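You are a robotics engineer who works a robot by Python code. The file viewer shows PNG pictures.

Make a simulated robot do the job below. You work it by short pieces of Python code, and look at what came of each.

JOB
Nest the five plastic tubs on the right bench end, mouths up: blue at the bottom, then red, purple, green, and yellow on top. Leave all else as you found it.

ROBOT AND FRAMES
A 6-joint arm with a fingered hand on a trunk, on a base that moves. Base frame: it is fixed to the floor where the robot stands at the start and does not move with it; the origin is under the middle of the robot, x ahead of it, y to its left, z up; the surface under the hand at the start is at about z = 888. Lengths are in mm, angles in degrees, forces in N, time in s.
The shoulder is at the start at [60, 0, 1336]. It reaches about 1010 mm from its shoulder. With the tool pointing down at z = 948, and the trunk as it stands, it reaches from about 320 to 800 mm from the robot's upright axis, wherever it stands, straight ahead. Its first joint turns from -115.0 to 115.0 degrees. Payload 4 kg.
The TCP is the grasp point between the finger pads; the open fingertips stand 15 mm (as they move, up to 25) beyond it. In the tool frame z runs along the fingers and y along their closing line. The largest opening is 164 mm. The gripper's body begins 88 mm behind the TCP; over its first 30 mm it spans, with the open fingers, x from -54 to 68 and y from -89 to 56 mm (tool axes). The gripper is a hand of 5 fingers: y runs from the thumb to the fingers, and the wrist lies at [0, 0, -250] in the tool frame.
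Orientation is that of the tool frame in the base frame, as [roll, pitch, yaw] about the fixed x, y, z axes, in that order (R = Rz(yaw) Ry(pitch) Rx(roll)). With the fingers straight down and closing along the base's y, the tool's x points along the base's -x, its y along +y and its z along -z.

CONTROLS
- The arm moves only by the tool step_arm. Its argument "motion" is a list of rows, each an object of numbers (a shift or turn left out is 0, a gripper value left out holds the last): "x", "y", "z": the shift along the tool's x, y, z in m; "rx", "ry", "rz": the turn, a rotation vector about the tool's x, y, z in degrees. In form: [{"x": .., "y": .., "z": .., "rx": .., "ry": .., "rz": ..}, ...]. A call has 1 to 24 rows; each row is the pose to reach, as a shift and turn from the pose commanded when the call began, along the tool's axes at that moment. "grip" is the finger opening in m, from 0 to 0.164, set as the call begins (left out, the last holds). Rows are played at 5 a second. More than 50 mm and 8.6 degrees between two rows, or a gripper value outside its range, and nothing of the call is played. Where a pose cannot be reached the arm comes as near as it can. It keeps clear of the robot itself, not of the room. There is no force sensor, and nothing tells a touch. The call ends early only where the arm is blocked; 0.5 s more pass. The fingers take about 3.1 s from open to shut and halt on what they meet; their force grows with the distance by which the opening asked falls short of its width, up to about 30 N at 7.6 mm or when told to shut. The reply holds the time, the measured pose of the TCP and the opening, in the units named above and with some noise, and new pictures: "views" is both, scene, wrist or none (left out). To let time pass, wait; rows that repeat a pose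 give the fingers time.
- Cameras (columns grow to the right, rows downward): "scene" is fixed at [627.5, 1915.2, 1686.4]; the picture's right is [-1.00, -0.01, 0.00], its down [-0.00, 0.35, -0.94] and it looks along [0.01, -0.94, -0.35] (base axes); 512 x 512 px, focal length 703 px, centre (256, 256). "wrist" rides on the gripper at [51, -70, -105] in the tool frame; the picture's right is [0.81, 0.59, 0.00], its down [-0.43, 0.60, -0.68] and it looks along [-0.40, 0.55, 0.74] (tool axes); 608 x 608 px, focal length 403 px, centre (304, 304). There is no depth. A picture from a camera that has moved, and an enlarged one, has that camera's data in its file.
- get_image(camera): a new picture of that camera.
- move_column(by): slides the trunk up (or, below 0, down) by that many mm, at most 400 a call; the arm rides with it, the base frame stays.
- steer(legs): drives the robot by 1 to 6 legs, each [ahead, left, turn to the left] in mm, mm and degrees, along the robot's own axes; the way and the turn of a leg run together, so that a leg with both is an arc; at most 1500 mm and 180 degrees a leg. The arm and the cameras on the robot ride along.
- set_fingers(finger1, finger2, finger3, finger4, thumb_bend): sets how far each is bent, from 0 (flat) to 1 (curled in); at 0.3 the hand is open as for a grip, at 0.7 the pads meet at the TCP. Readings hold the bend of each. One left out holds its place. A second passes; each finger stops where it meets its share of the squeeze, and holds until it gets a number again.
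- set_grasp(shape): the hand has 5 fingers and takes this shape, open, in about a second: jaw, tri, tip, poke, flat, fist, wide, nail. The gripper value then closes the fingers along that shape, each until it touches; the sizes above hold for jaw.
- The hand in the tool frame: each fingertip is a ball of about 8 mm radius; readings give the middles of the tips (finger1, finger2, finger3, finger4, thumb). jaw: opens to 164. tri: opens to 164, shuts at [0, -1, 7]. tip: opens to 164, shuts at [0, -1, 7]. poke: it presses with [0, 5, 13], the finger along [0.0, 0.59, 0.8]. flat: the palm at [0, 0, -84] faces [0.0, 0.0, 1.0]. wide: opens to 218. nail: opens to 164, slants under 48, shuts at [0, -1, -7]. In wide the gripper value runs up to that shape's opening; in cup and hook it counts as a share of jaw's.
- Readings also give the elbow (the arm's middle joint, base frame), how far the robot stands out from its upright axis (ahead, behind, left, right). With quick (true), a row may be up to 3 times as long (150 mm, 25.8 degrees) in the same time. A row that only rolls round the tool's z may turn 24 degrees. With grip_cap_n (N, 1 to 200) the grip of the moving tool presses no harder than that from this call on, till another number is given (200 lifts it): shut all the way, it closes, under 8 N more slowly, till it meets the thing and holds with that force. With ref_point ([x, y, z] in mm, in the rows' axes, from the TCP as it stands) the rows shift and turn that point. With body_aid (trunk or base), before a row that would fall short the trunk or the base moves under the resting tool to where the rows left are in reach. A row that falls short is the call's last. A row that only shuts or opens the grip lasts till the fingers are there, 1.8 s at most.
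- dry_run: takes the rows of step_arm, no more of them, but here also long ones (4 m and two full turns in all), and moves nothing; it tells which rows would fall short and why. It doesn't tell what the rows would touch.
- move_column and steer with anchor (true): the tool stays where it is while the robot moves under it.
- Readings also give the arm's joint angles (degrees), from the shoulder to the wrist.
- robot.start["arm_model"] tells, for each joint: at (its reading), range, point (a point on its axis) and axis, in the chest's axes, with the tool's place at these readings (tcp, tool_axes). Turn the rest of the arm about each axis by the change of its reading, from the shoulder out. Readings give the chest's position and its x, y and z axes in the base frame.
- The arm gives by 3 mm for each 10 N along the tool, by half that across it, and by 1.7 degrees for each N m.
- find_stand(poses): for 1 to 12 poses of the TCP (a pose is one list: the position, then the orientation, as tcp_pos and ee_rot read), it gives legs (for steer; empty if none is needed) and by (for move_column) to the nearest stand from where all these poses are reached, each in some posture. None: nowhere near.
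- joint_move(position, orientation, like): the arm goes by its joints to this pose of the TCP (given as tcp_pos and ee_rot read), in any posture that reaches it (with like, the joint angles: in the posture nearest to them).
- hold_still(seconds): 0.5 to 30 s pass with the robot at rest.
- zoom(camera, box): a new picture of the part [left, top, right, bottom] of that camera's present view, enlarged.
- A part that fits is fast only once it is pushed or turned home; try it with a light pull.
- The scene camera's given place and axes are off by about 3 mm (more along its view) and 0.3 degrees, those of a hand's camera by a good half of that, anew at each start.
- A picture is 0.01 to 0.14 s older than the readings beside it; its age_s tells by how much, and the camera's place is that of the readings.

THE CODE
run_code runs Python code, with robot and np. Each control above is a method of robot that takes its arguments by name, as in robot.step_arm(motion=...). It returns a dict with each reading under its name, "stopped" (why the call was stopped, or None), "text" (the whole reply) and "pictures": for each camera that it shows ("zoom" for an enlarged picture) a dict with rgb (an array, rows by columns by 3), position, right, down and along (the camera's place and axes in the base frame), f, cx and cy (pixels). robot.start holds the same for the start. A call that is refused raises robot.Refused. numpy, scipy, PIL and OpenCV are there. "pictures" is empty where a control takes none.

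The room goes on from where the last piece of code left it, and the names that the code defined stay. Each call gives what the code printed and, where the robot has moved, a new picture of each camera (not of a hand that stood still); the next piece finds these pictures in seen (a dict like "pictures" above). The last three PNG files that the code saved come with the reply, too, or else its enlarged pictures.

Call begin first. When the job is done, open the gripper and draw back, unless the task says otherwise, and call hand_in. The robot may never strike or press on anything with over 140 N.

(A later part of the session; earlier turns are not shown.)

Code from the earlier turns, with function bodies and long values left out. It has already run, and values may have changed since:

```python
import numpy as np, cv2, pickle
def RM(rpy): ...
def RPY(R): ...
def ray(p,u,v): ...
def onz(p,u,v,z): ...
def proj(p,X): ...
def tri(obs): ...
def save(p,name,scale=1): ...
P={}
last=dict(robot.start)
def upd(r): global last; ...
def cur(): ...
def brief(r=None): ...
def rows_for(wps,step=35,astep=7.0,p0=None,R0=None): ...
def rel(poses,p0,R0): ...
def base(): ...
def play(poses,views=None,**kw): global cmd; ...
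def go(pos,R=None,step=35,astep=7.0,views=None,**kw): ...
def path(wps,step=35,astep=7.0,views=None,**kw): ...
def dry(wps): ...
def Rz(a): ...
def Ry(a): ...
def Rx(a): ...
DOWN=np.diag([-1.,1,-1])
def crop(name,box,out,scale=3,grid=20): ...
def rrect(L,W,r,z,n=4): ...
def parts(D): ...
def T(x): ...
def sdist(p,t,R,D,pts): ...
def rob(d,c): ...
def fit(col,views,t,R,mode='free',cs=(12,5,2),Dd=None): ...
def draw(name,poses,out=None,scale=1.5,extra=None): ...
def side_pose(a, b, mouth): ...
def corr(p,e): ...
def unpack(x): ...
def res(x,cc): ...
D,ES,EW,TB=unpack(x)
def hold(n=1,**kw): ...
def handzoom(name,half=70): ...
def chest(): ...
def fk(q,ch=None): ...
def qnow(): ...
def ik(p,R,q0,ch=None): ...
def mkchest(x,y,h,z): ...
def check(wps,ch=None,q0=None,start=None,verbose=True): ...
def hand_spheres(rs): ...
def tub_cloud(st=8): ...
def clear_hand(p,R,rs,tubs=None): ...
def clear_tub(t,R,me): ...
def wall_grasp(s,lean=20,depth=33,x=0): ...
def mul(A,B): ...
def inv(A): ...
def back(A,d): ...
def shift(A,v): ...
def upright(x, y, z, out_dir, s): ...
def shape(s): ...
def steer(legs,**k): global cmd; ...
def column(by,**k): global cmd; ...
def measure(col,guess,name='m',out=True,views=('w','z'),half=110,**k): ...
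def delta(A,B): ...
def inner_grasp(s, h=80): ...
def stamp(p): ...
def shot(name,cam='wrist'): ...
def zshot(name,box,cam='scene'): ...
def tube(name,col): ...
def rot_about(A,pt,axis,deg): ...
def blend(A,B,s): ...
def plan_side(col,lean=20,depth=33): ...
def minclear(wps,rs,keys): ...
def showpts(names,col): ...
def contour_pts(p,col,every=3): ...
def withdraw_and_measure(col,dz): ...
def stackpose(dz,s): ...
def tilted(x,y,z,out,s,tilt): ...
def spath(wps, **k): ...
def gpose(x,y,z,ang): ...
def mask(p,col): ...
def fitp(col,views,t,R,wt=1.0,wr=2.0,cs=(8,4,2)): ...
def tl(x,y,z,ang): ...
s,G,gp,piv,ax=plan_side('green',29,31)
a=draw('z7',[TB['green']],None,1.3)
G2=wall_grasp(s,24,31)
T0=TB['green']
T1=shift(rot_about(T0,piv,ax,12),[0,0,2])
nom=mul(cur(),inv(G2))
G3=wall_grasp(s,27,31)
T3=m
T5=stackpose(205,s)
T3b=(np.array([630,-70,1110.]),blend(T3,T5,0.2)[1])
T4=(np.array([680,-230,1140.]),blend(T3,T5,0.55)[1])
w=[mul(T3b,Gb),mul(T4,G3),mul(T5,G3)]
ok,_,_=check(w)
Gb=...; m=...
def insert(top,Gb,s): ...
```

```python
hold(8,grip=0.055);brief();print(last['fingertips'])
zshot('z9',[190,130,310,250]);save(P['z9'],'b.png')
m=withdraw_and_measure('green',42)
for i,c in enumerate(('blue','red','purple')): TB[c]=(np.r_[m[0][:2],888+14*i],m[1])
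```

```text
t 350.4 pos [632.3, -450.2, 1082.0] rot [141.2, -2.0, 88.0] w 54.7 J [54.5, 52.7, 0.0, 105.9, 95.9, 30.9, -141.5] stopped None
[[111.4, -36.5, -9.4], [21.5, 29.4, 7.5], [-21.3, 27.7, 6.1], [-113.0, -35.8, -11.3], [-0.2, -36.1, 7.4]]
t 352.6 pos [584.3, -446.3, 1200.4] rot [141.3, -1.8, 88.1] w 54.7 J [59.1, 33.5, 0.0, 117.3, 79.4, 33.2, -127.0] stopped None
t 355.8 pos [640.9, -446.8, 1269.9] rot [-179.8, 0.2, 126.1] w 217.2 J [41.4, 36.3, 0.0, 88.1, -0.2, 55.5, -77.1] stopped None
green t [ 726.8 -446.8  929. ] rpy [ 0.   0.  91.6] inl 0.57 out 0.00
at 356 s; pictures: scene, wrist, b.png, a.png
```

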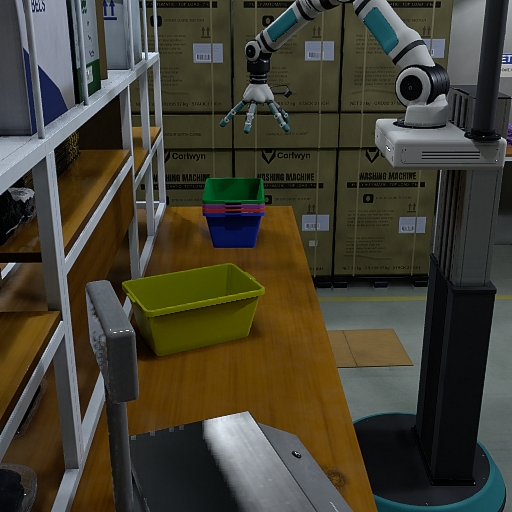

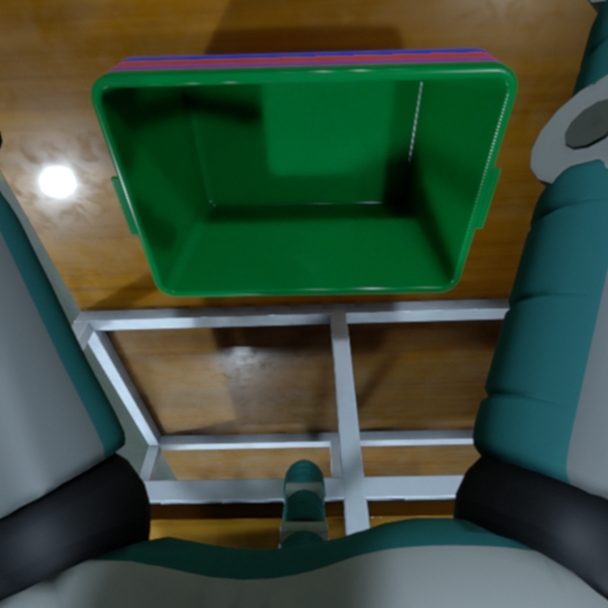

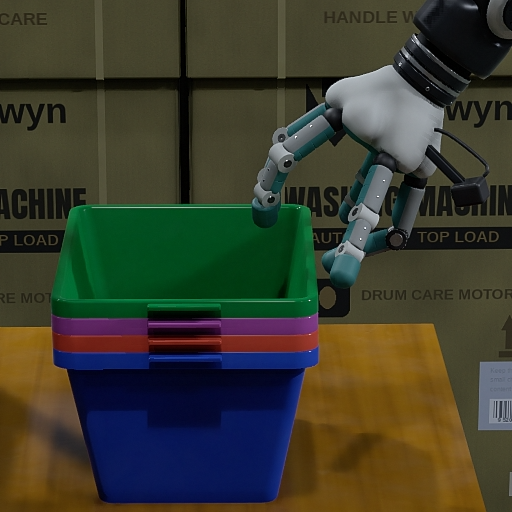

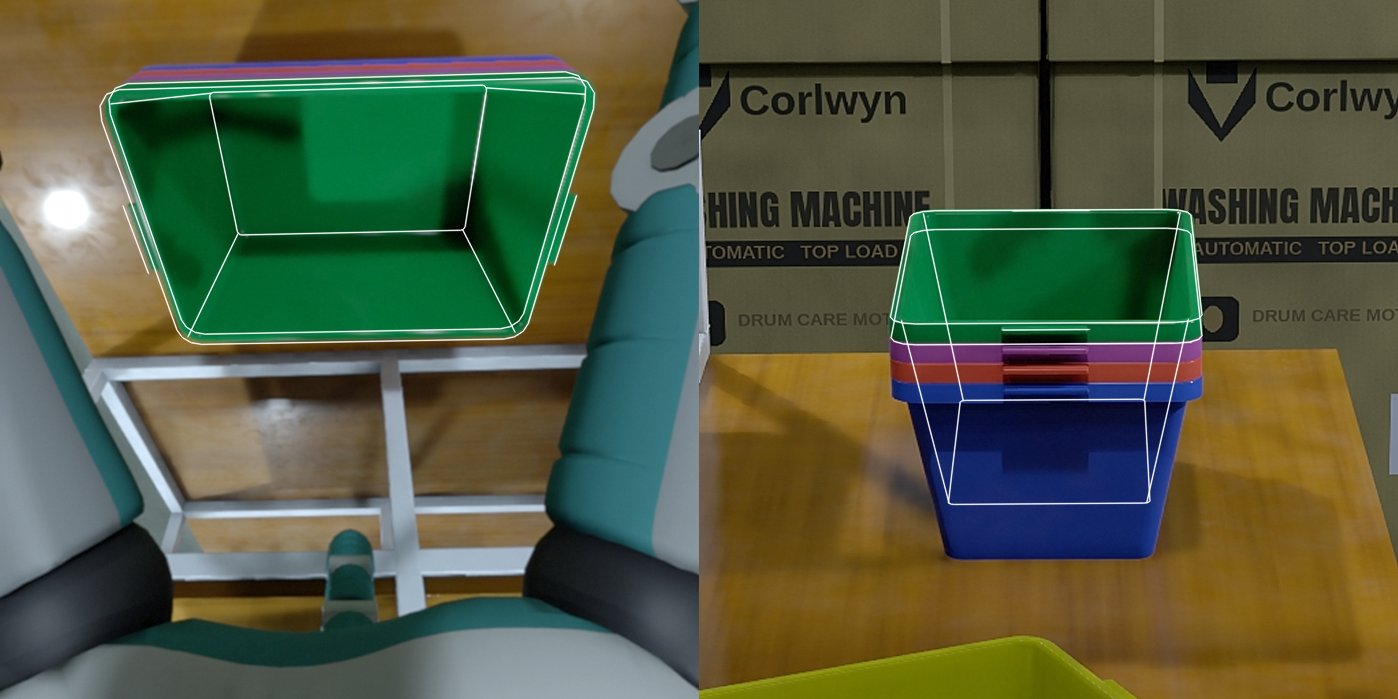

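```python
path([(np.array([620,-100,1300.]),Rz(-60)@DOWN),(np.array([680,100,1280.]),Rz(-80)@DOWN)],step=45);brief()
steer([[-12,190,0]]);brief()
n=measure('yellow',TB['yellow'],mode='flat',half=100,cs=(8,4,2));print(delta(n,TB['yellow']));TB['yellow']=n
s=1;G=wall_grasp(s,26,31);T0=n;gp=mul(T0,G);print(gp[0],gp[1][:,2])
Ts=[shift(T0,[-15,5,20]),shift(T0,[-60,10,70]),tilted(720,260,1060,135,s,8),tilted(700,80,1120,165,s,21),tilted(700,-150,1160,182,s,17),shift(stackpose(220,s),[0,0,15]),stackpose(220,s)]
for A,B in zip([T0]+Ts[:-1],Ts):print(B[0],{k:v for k,v in clear_tub(*blend(A,B,.5),'yellow').items() if k in('green','bench','shelf')},{k:v for k,v in clear_tub(*B,'yellow').items() if k in('green','bench','shelf')})
wp=[shift(back(gp,90),[0,0,80]),back(gp,90),gp]+[mul(A,G) for A in Ts]
ok,_,_=check(wp)
```

```text
t 359.0 pos [677.3, 103.2, 1281.8] rot [179.8, 0.1, 100.1] w 217.2 J [-17.4, 23.3, 0.0, 107.2, 0.0, 49.2, 7.6] stopped None
base [117.9, 133.7, -0.2] chest [121.1, 136.7, 1455.5] None
t 361.3 pos [665.5, 289.1, 1280.9] rot [179.8, 0.1, 99.9] w 217.2 J [-17.4, 23.4, 0.0, 107.1, -0.1, 49.3, 7.6] stopped None
yellow t [795.8 322.4 889.4] rpy [-0.  -0.1 27.4] inl 0.53 out 0.01
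(array([ 3. , -0.7,  0. ]), array([0. , 0. , 0.8]))
[753.1 404.  999. ] [ 0.3 -0.5 -0.8]
[780.8 327.4 909.4] {'green': 458, 'bench': 11, 'shelf': 2} {'green': 460, 'bench': 21, 'shelf': 10}
[735.8 332.4 959.4] {'green': 463, 'bench': 46, 'shelf': 32} {'green': 468, 'bench': 71, 'shelf': 54}
[ 720.  260. 1060.] {'green': 418, 'bench': 117, 'shelf': 57} {'green': 379, 'bench': 163, 'shelf': 63}
[ 700.   80. 1120.] {'green': 297, 'bench': 183, 'shelf': 76} {'green': 234, 'bench': 208, 'shelf': 99}
[ 700. -150. 1160.] {'green': 139, 'bench': 230, 'shelf': 122} {'green': 82, 'bench': 252, 'shelf': 148}
[ 726.8 -446.8 1123. ] {'green': 68, 'bench': 243, 'shelf': 157} {'green': 64, 'bench': 235, 'shelf': 169}
[ 726.8 -446.8 1108. ] {'green': 57, 'bench': 228, 'shelf': 169} {'green': 51, 'bench': 220, 'shelf': 169}
0 [ 727.8  452.4 1150.5] q [-43.2  61.6  70.  -39.7  66.  128.3] err 0.0 dq 17 margin 15 wrist [ 657.7  586.9 1349.3]
1 [ 727.8  452.4 1070.5] q [-43.3  71.3  64.4 -40.9  62.9 131.2] err 0.0 dq 5 margin 17 wrist [ 657.7  586.9 1269.3]
2 [753.1 404.  999. ] q [-38.6  79.4  60.4 -44.7  57.7 131.8] err 0.0 dq 4 margin 21 wrist [ 683.   538.5 1197.7]
3 [ 738.1  409.  1019. ] q [-39.8  75.3  65.7 -44.6  57.4 133.4] err 0.0 dq 5 margin 24 wrist [ 668.   543.5 1217.7]
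4 [ 693.1  414.  1069. ] q [-42.9  64.6  79.2 -44.3  56.7 137.4] err 0.0 dq 7 margin 24 wrist [ 623.   548.5 1267.7]
5 [ 666.3  313.7 1181.4] q [-33.3  34.9 113.4 -51.9  37.4 122.1] err 0.0 dq 14 margin 32 wrist [ 579.9  400.3 1399.4]
6 [ 654.9   92.1 1255.3] q [  3.8  14.6 126.9  -7.9  22.7  18.1] err 0.0 dq 37 margin 19 wrist [ 587.2  110.3 1495.3]
7 [ 644.1 -152.  1291.7] q [ 37.7  19.9 113.3  24.   33.2 -58.3] err 0.0 dq 18 margin 20 wrist [ 557.4 -154.9 1526.2]
8 [ 634.7 -449.4 1232.6] q [ 62.8  54.5  70.2  47.3  48.1 -94.8] err 0.0 dq 11 margin 33 wrist [ 483.3 -453.7 1431.5]
9 [ 634.7 -449.4 1217.6] q [ 62.8  56.   70.   48.1  47.3 -96. ] err 0.0 dq 1 margin 34 wrist [ 483.3 -453.7 1416.5]
at 361 s; pictures: scene, wrist, a.png
```

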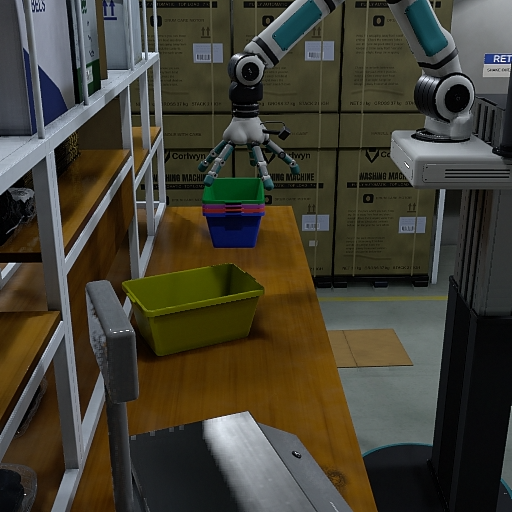

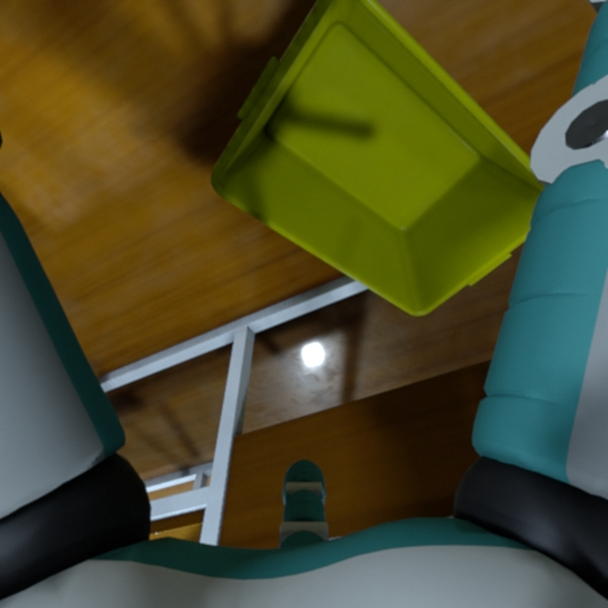

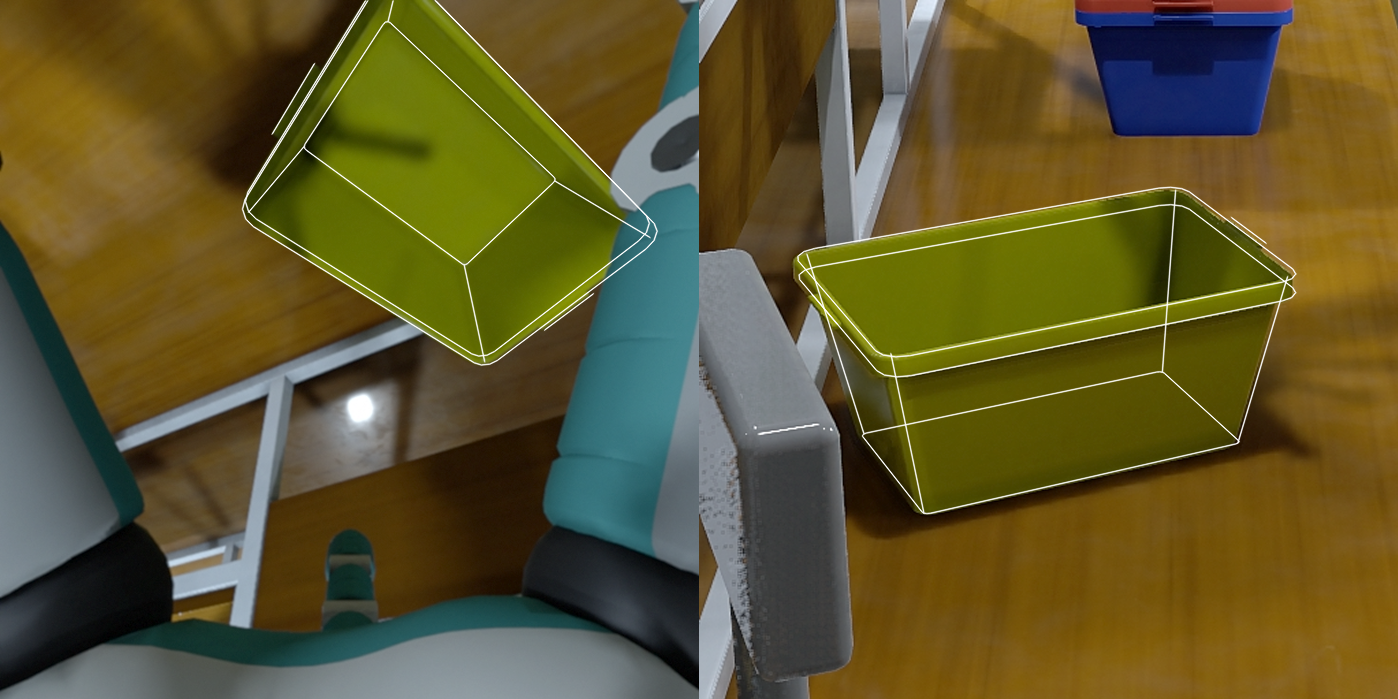

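```python
shape('tri');path(wp[:2],grip=0.06);hold(3);brief();print(last['fingertips'])
spath([gp],step=15);brief()
hold(10,grip=0.0,grip_cap_n=14);brief();print(last['fingertips'])
path([mul(A,G) for A in Ts[:2]],step=10);brief();print(last['fingertips'])
nom=mul(cur(),inv(G));m=measure('yellow',nom,half=110);Gb=mul(inv(m),cur());print(delta(m,nom),Gb[0],Gb[1][:,2],Gb[1][:,0],clear_tub(*m,'yellow'))
```

```text
t 367.7 pos [727.2, 449.2, 1069.2] rot [142.7, -0.1, 27.5] w 62.3 J [-43.1, 70.7, 0.0, 65.7, -41.3, 62.2, 131.6] stopped None
[[111.8, -35.8, -9.8], [22.1, 31.4, 5.7], [-21.1, 30.6, 5.9], [-109.5, -34.2, -6.4], [0.3, -38.4, 6.1]]
t 369.3 pos [752.7, 405.2, 998.7] rot [142.5, 0.0, 27.5] w 62.3 J [-38.7, 79.3, 0.0, 60.5, -44.7, 57.7, 131.8] stopped None
t 373.8 pos [752.6, 405.3, 998.9] rot [142.8, 0.0, 27.5] w 1.9 J [-38.7, 79.2, 0.0, 60.7, -44.7, 57.6, 131.8] stopped None
[[92.9, -29.7, 4.1], [5.9, 7.0, 7.0], [-5.4, 7.4, 6.9], [-88.8, -29.6, 5.0], [-0.3, -6.1, 5.1]]
t 376.2 pos [691.6, 409.7, 1068.4] rot [142.6, 0.0, 27.2] w 2.0 J [-42.8, 64.2, 0.0, 80.1, -44.6, 56.4, 137.8] stopped None
[[89.9, -29.6, 4.5], [5.7, 7.3, 6.7], [-7.1, 7.7, 6.6], [-88.8, -29.6, 5.0], [-0.3, -6.1, 5.1]]
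yellow t [732.5 342.8 951.8] rpy [ 6.1 -1.  27.8] inl 0.35 out 0.00
(array([-1.3, 15.2, -7.1]), array([6. , 1.9, 0.6])) [ -2.9  90.1 107.7] [-0.  -0.7 -0.7] [ 1. -0. -0.] {'purple': 465, 'blue': 467, 'red': 466, 'green': 464, 'bench': 55, 'shelf': 53}
at 376 s; pictures: scene, wrist, a.png
```

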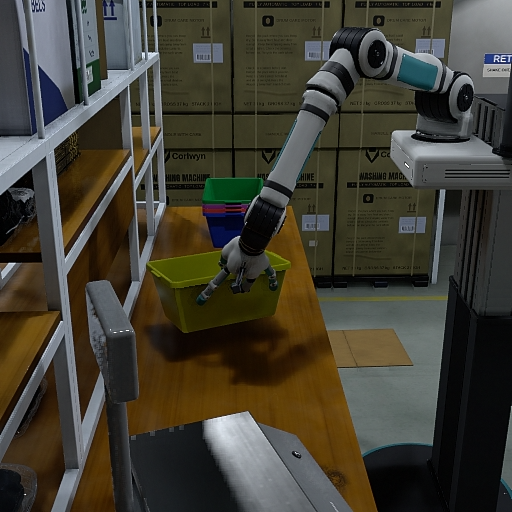

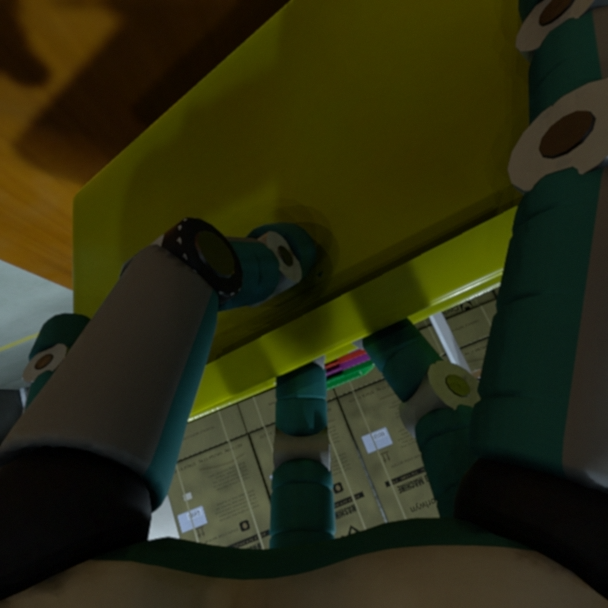

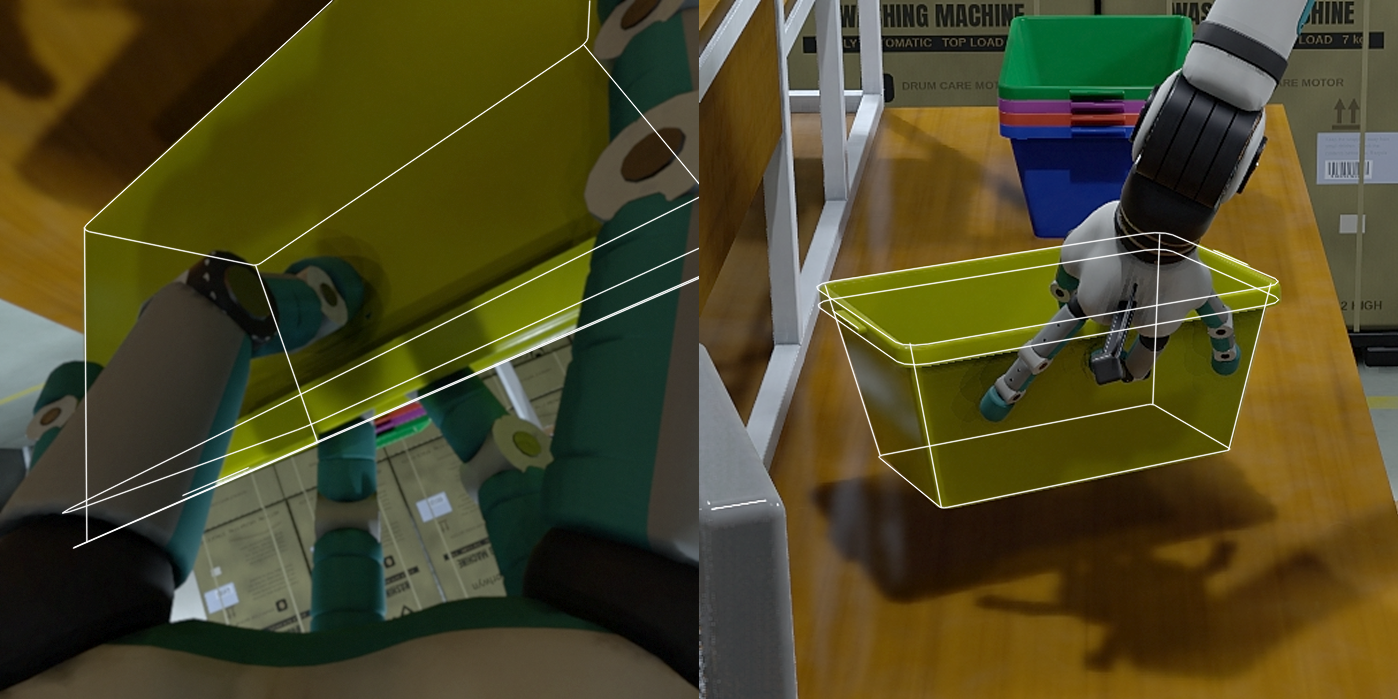

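```python
Ts=[tilted(720,260,1070,135,s,12),tilted(710,80,1135,165,s,27),tilted(705,-150,1170,182,s,21),shift(stackpose(220,s),[0,0,15]),stackpose(220,s)]
w=[mul(A,Gb) for A in Ts]
ok,_,_=check(w)
if ok:
    path(w,step=22,astep=3.5);brief();print(last['fingertips'])
    T5=Ts[-1];m=measure('yellow',T5,half=85);Gb=mul(inv(m),cur());print(delta(m,T5),Gb[0],Gb[1][:,2],Gb[1][:,0],clear_tub(*m,'yellow'))
    showpts(['mw','mz'],'yellow')
```

```text
0 [ 671.4  304.4 1194.1] q [-32.9  34.2 112.9 -53.   40.  121.8] err 0.0 dq 13 margin 31 wrist [ 582.7  400.4 1407.3]
1 [ 678.9   85.3 1271.9] q [  3.9  16.  121.8  -9.2  26.6  18.7] err 0.0 dq 34 margin 23 wrist [ 611.8  108.6 1511.6]
2 [ 659.6 -154.5 1302.9] q [ 37.   20.  112.   25.3  32.1 -58.6] err 0.0 dq 17 margin 25 wrist [ 563.9 -152.8 1533.8]
3 [ 636.7 -452.3 1230.7] q [  64.    55.2   72.3   57.6   47.2 -104.4] err 0.0 dq 13 margin 34 wrist [ 464.6 -452.2 1412.1]
4 [ 636.7 -452.3 1215.7] q [  64.    56.7   71.9   58.5   46.6 -105.7] err 0.0 dq 1 margin 34 wrist [ 464.6 -452.2 1397.1]
t 387.9 pos [635.4, -455.1, 1215.6] rot [136.8, 1.0, 91.1] w 1.4 J [64.0, 55.8, 0.0, 73.0, 58.3, 46.2, -106.0] stopped None
[[89.9, -29.6, 4.5], [5.3, 7.3, 5.9], [-6.6, 6.3, 7.1], [-88.8, -29.6, 5.0], [0.7, -8.1, 5.8]]
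yellow t [ 731.6 -452.7 1104.2] rpy [-1.   0.6 91. ] inl 0.47 out 0.00
(array([ 4.9, -5.9, -3.8]), array([-0.6, -1. , -0.7])) [ -2.   94.3 113.1] [-0.  -0.7 -0.7] [ 1.  0. -0.] {'purple': 57, 'blue': 84, 'red': 70, 'green': 45, 'bench': 214, 'shelf': 165}
at 388 s; pictures: scene, wrist, a.png, b.png
```

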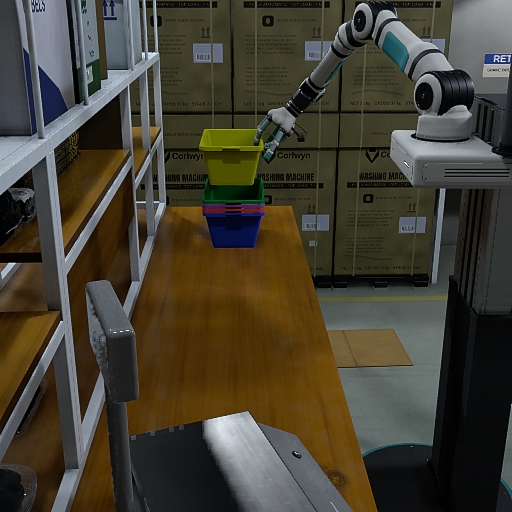

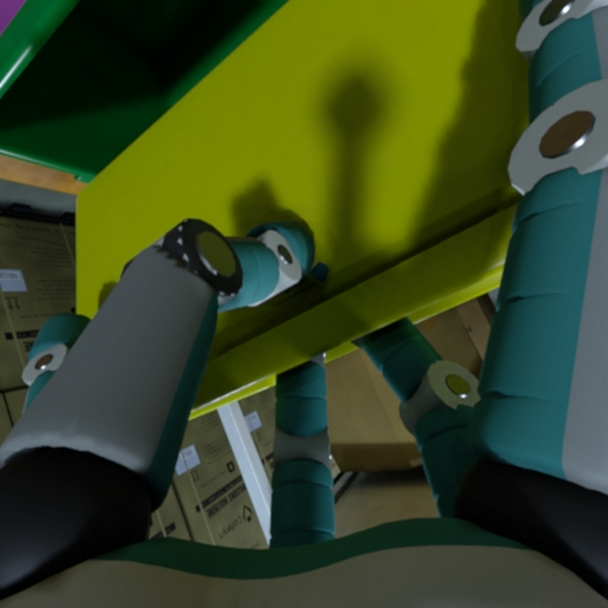

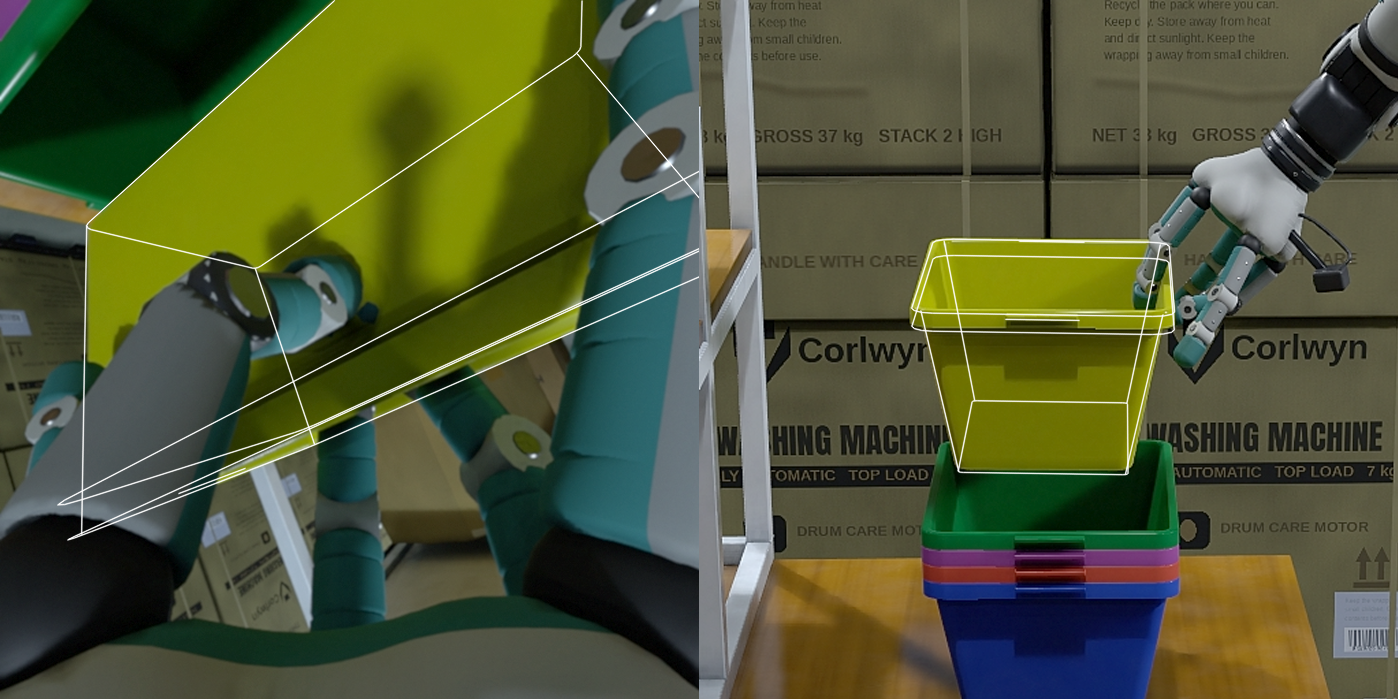

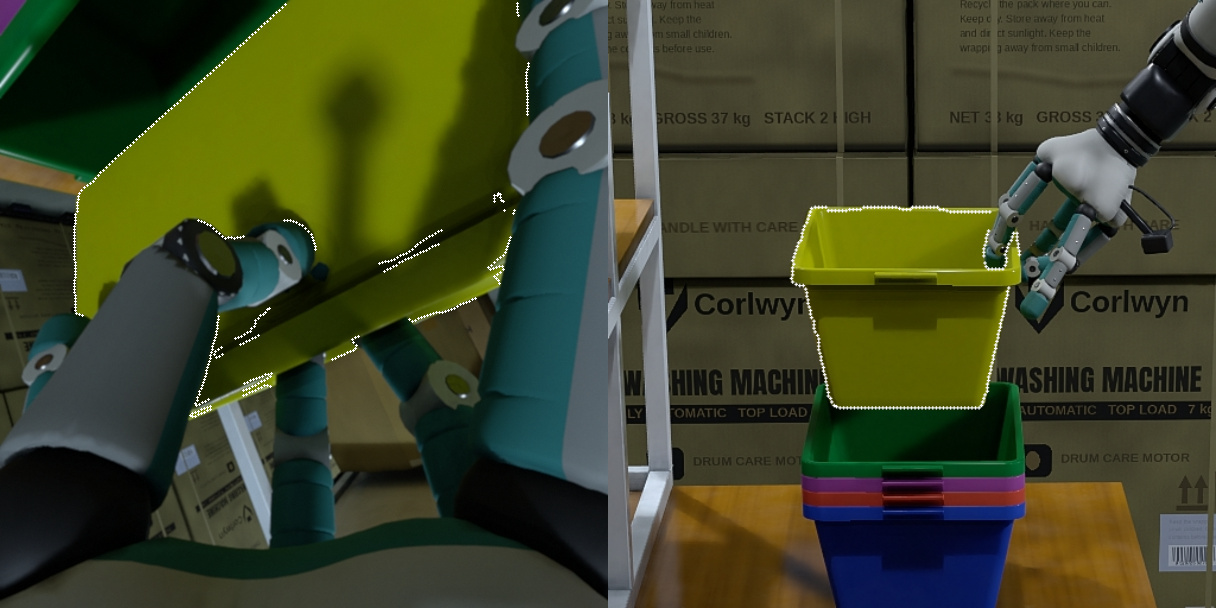

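```python
insert(41,Gb,s)
```

```text
t 389.8 pos [633.8, -451.3, 1149.0] rot [137.6, 0.3, 91.8] w 1.6 J [64.0, 62.9, 0.0, 70.3, 60.5, 44.5, -110.3] stopped None
[[ 101.3  122.7   92.2]
 [   3.7   84.4  111.7]
 [  -8.6   84.8  112.1]
 [-109.3  124.8   95.5]
 [  -1.5   96.2  104.8]]
t 393.2 pos [633.6, -452.9, 1096.4] rot [137.7, 0.6, 91.7] w 91.9 J [64.1, 69.1, 0.0, 66.9, 63.1, 43.2, -113.9] stopped None
(array([ 1.3, -1.9, 54.5]), array([-0.2, -0.1, -0.1]))
at 393 s; pictures: scene, wrist, a.png
```

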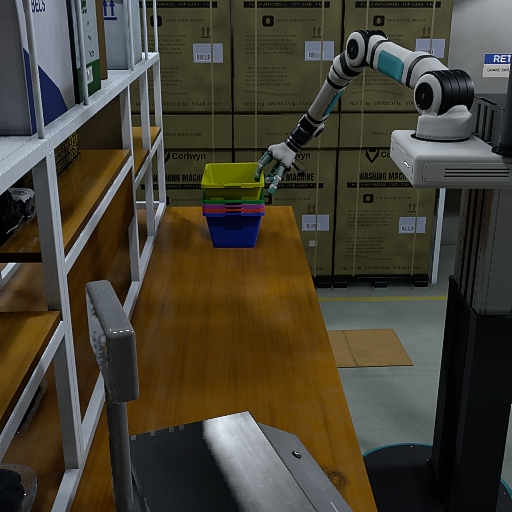

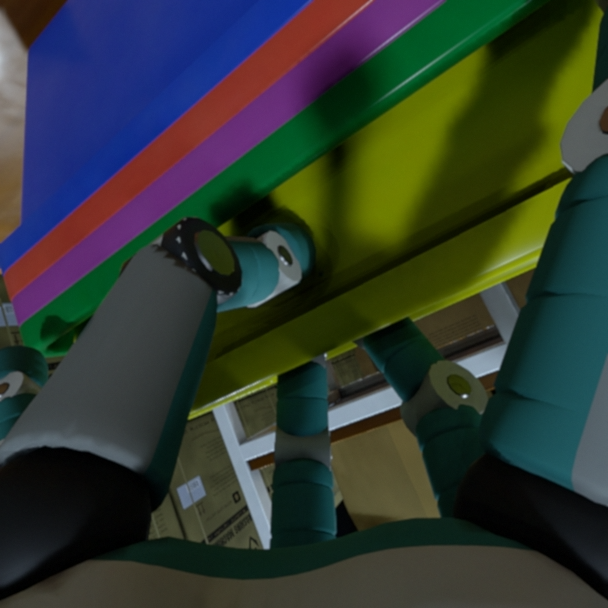

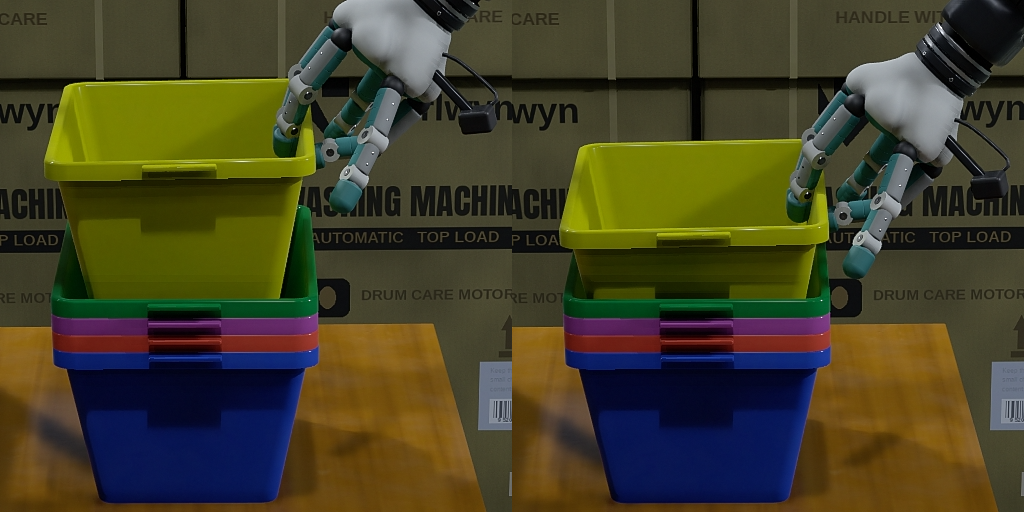

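```python
hold(8,grip=0.055);brief();print(last['fingertips'])
zshot('z9',[190,130,310,250]);save(P['z9'],'b.png')
m=withdraw_and_measure('yellow',55)
```

```text
t 396.2 pos [633.2, -452.8, 1096.5] rot [137.4, 0.4, 91.6] w 56.0 J [64.2, 69.2, 0.0, 66.8, 63.6, 43.4, -114.3] stopped None
[[114.0, -37.3, -11.1], [20.9, 28.6, 6.5], [-20.6, 29.0, 8.3], [-113.4, -37.7, -11.3], [0.1, -35.7, 5.3]]
t 398.1 pos [582.7, -447.7, 1200.9] rot [137.4, 0.5, 91.6] w 56.0 J [68.0, 53.9, 0.0, 79.2, 59.6, 47.2, -112.4] stopped None
t 401.8 pos [639.7, -447.4, 1269.5] rot [-179.9, -0.2, 125.9] w 216.9 J [51.4, 65.8, 0.0, 36.1, -0.1, 78.3, -87.2] stopped None
yellow t [ 727.  -446.1  943.5] rpy [ 0.   0.  91.6] inl 0.60 out 0.00
at 402 s; pictures: scene, wrist, b.png, a.png
```

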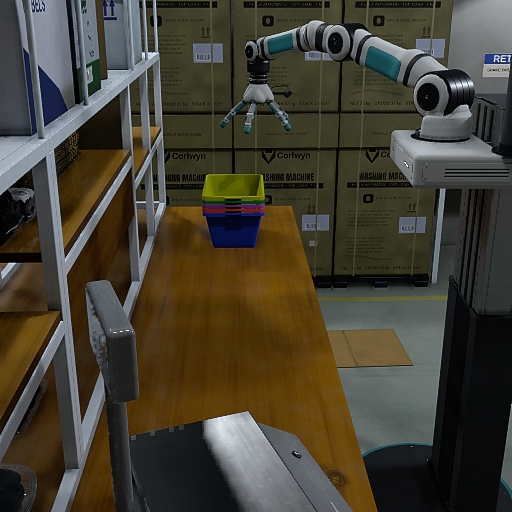

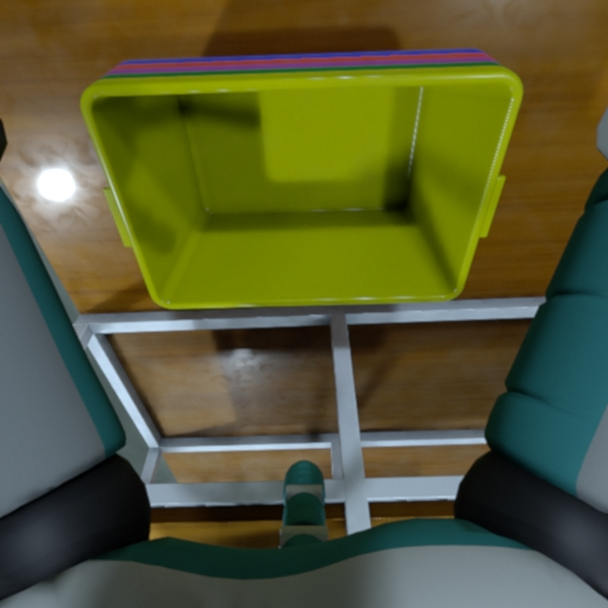

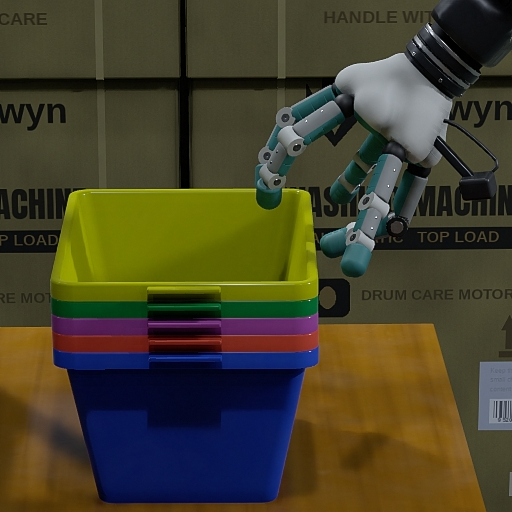

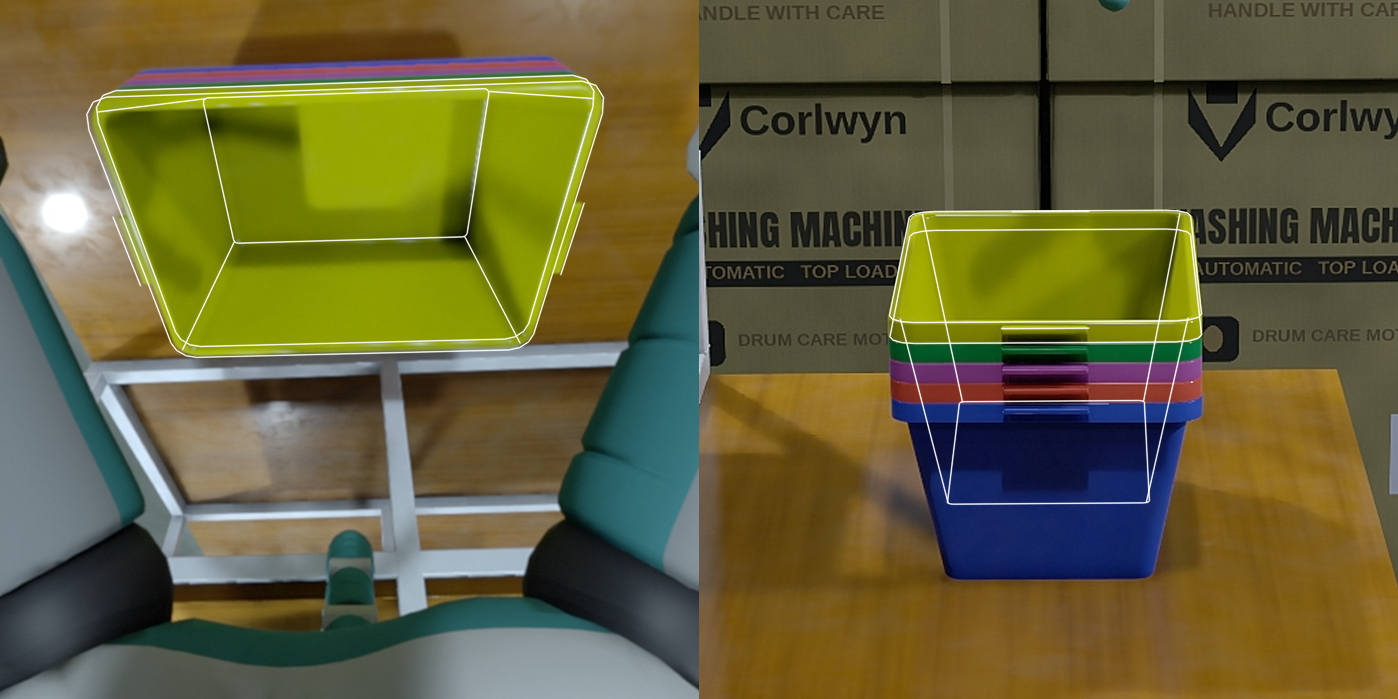

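```python
go([600,-150,1340],Rz(-54)@DOWN);shape('jaw')
steer([[-120,-100,0]]);brief()
upd(robot.hold_still(seconds=4))
shot('s1','scene');zshot('zf',[185,155,285,255])
save(np.hstack([P['s0']['rgb'],P['s1']['rgb'],P['zf']['rgb']]),'a.png')
```

```text
base [-8.3, 33.4, -0.1] chest [-4.8, 35.4, 1456.8] None
t 407.7 pos [476.4, -252.3, 1340.6] rot [-179.9, -0.1, 125.9] w 164.1 J [34.2, 18.7, 0.0, 104.3, 0.0, 57.2, -70.0] stopped None
at 412 s; pictures: scene, wrist, a.png
```

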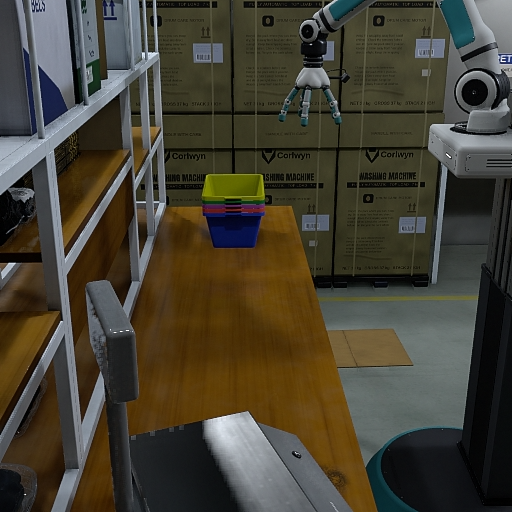

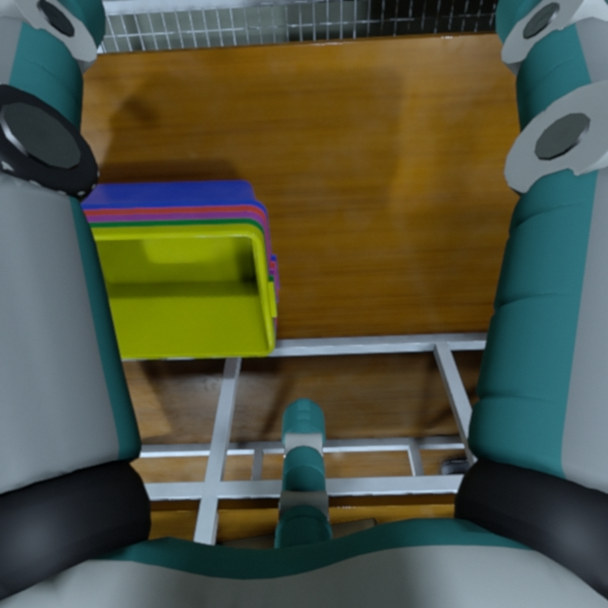

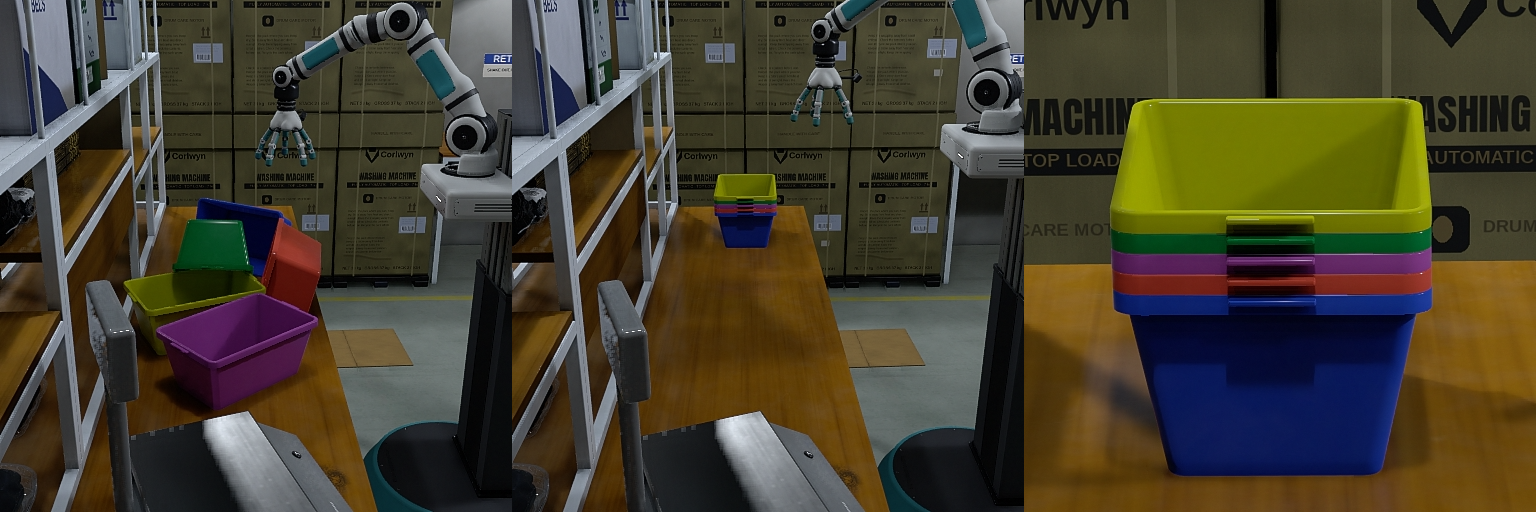

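Request:
hand_in()

```text
Handed in.
```

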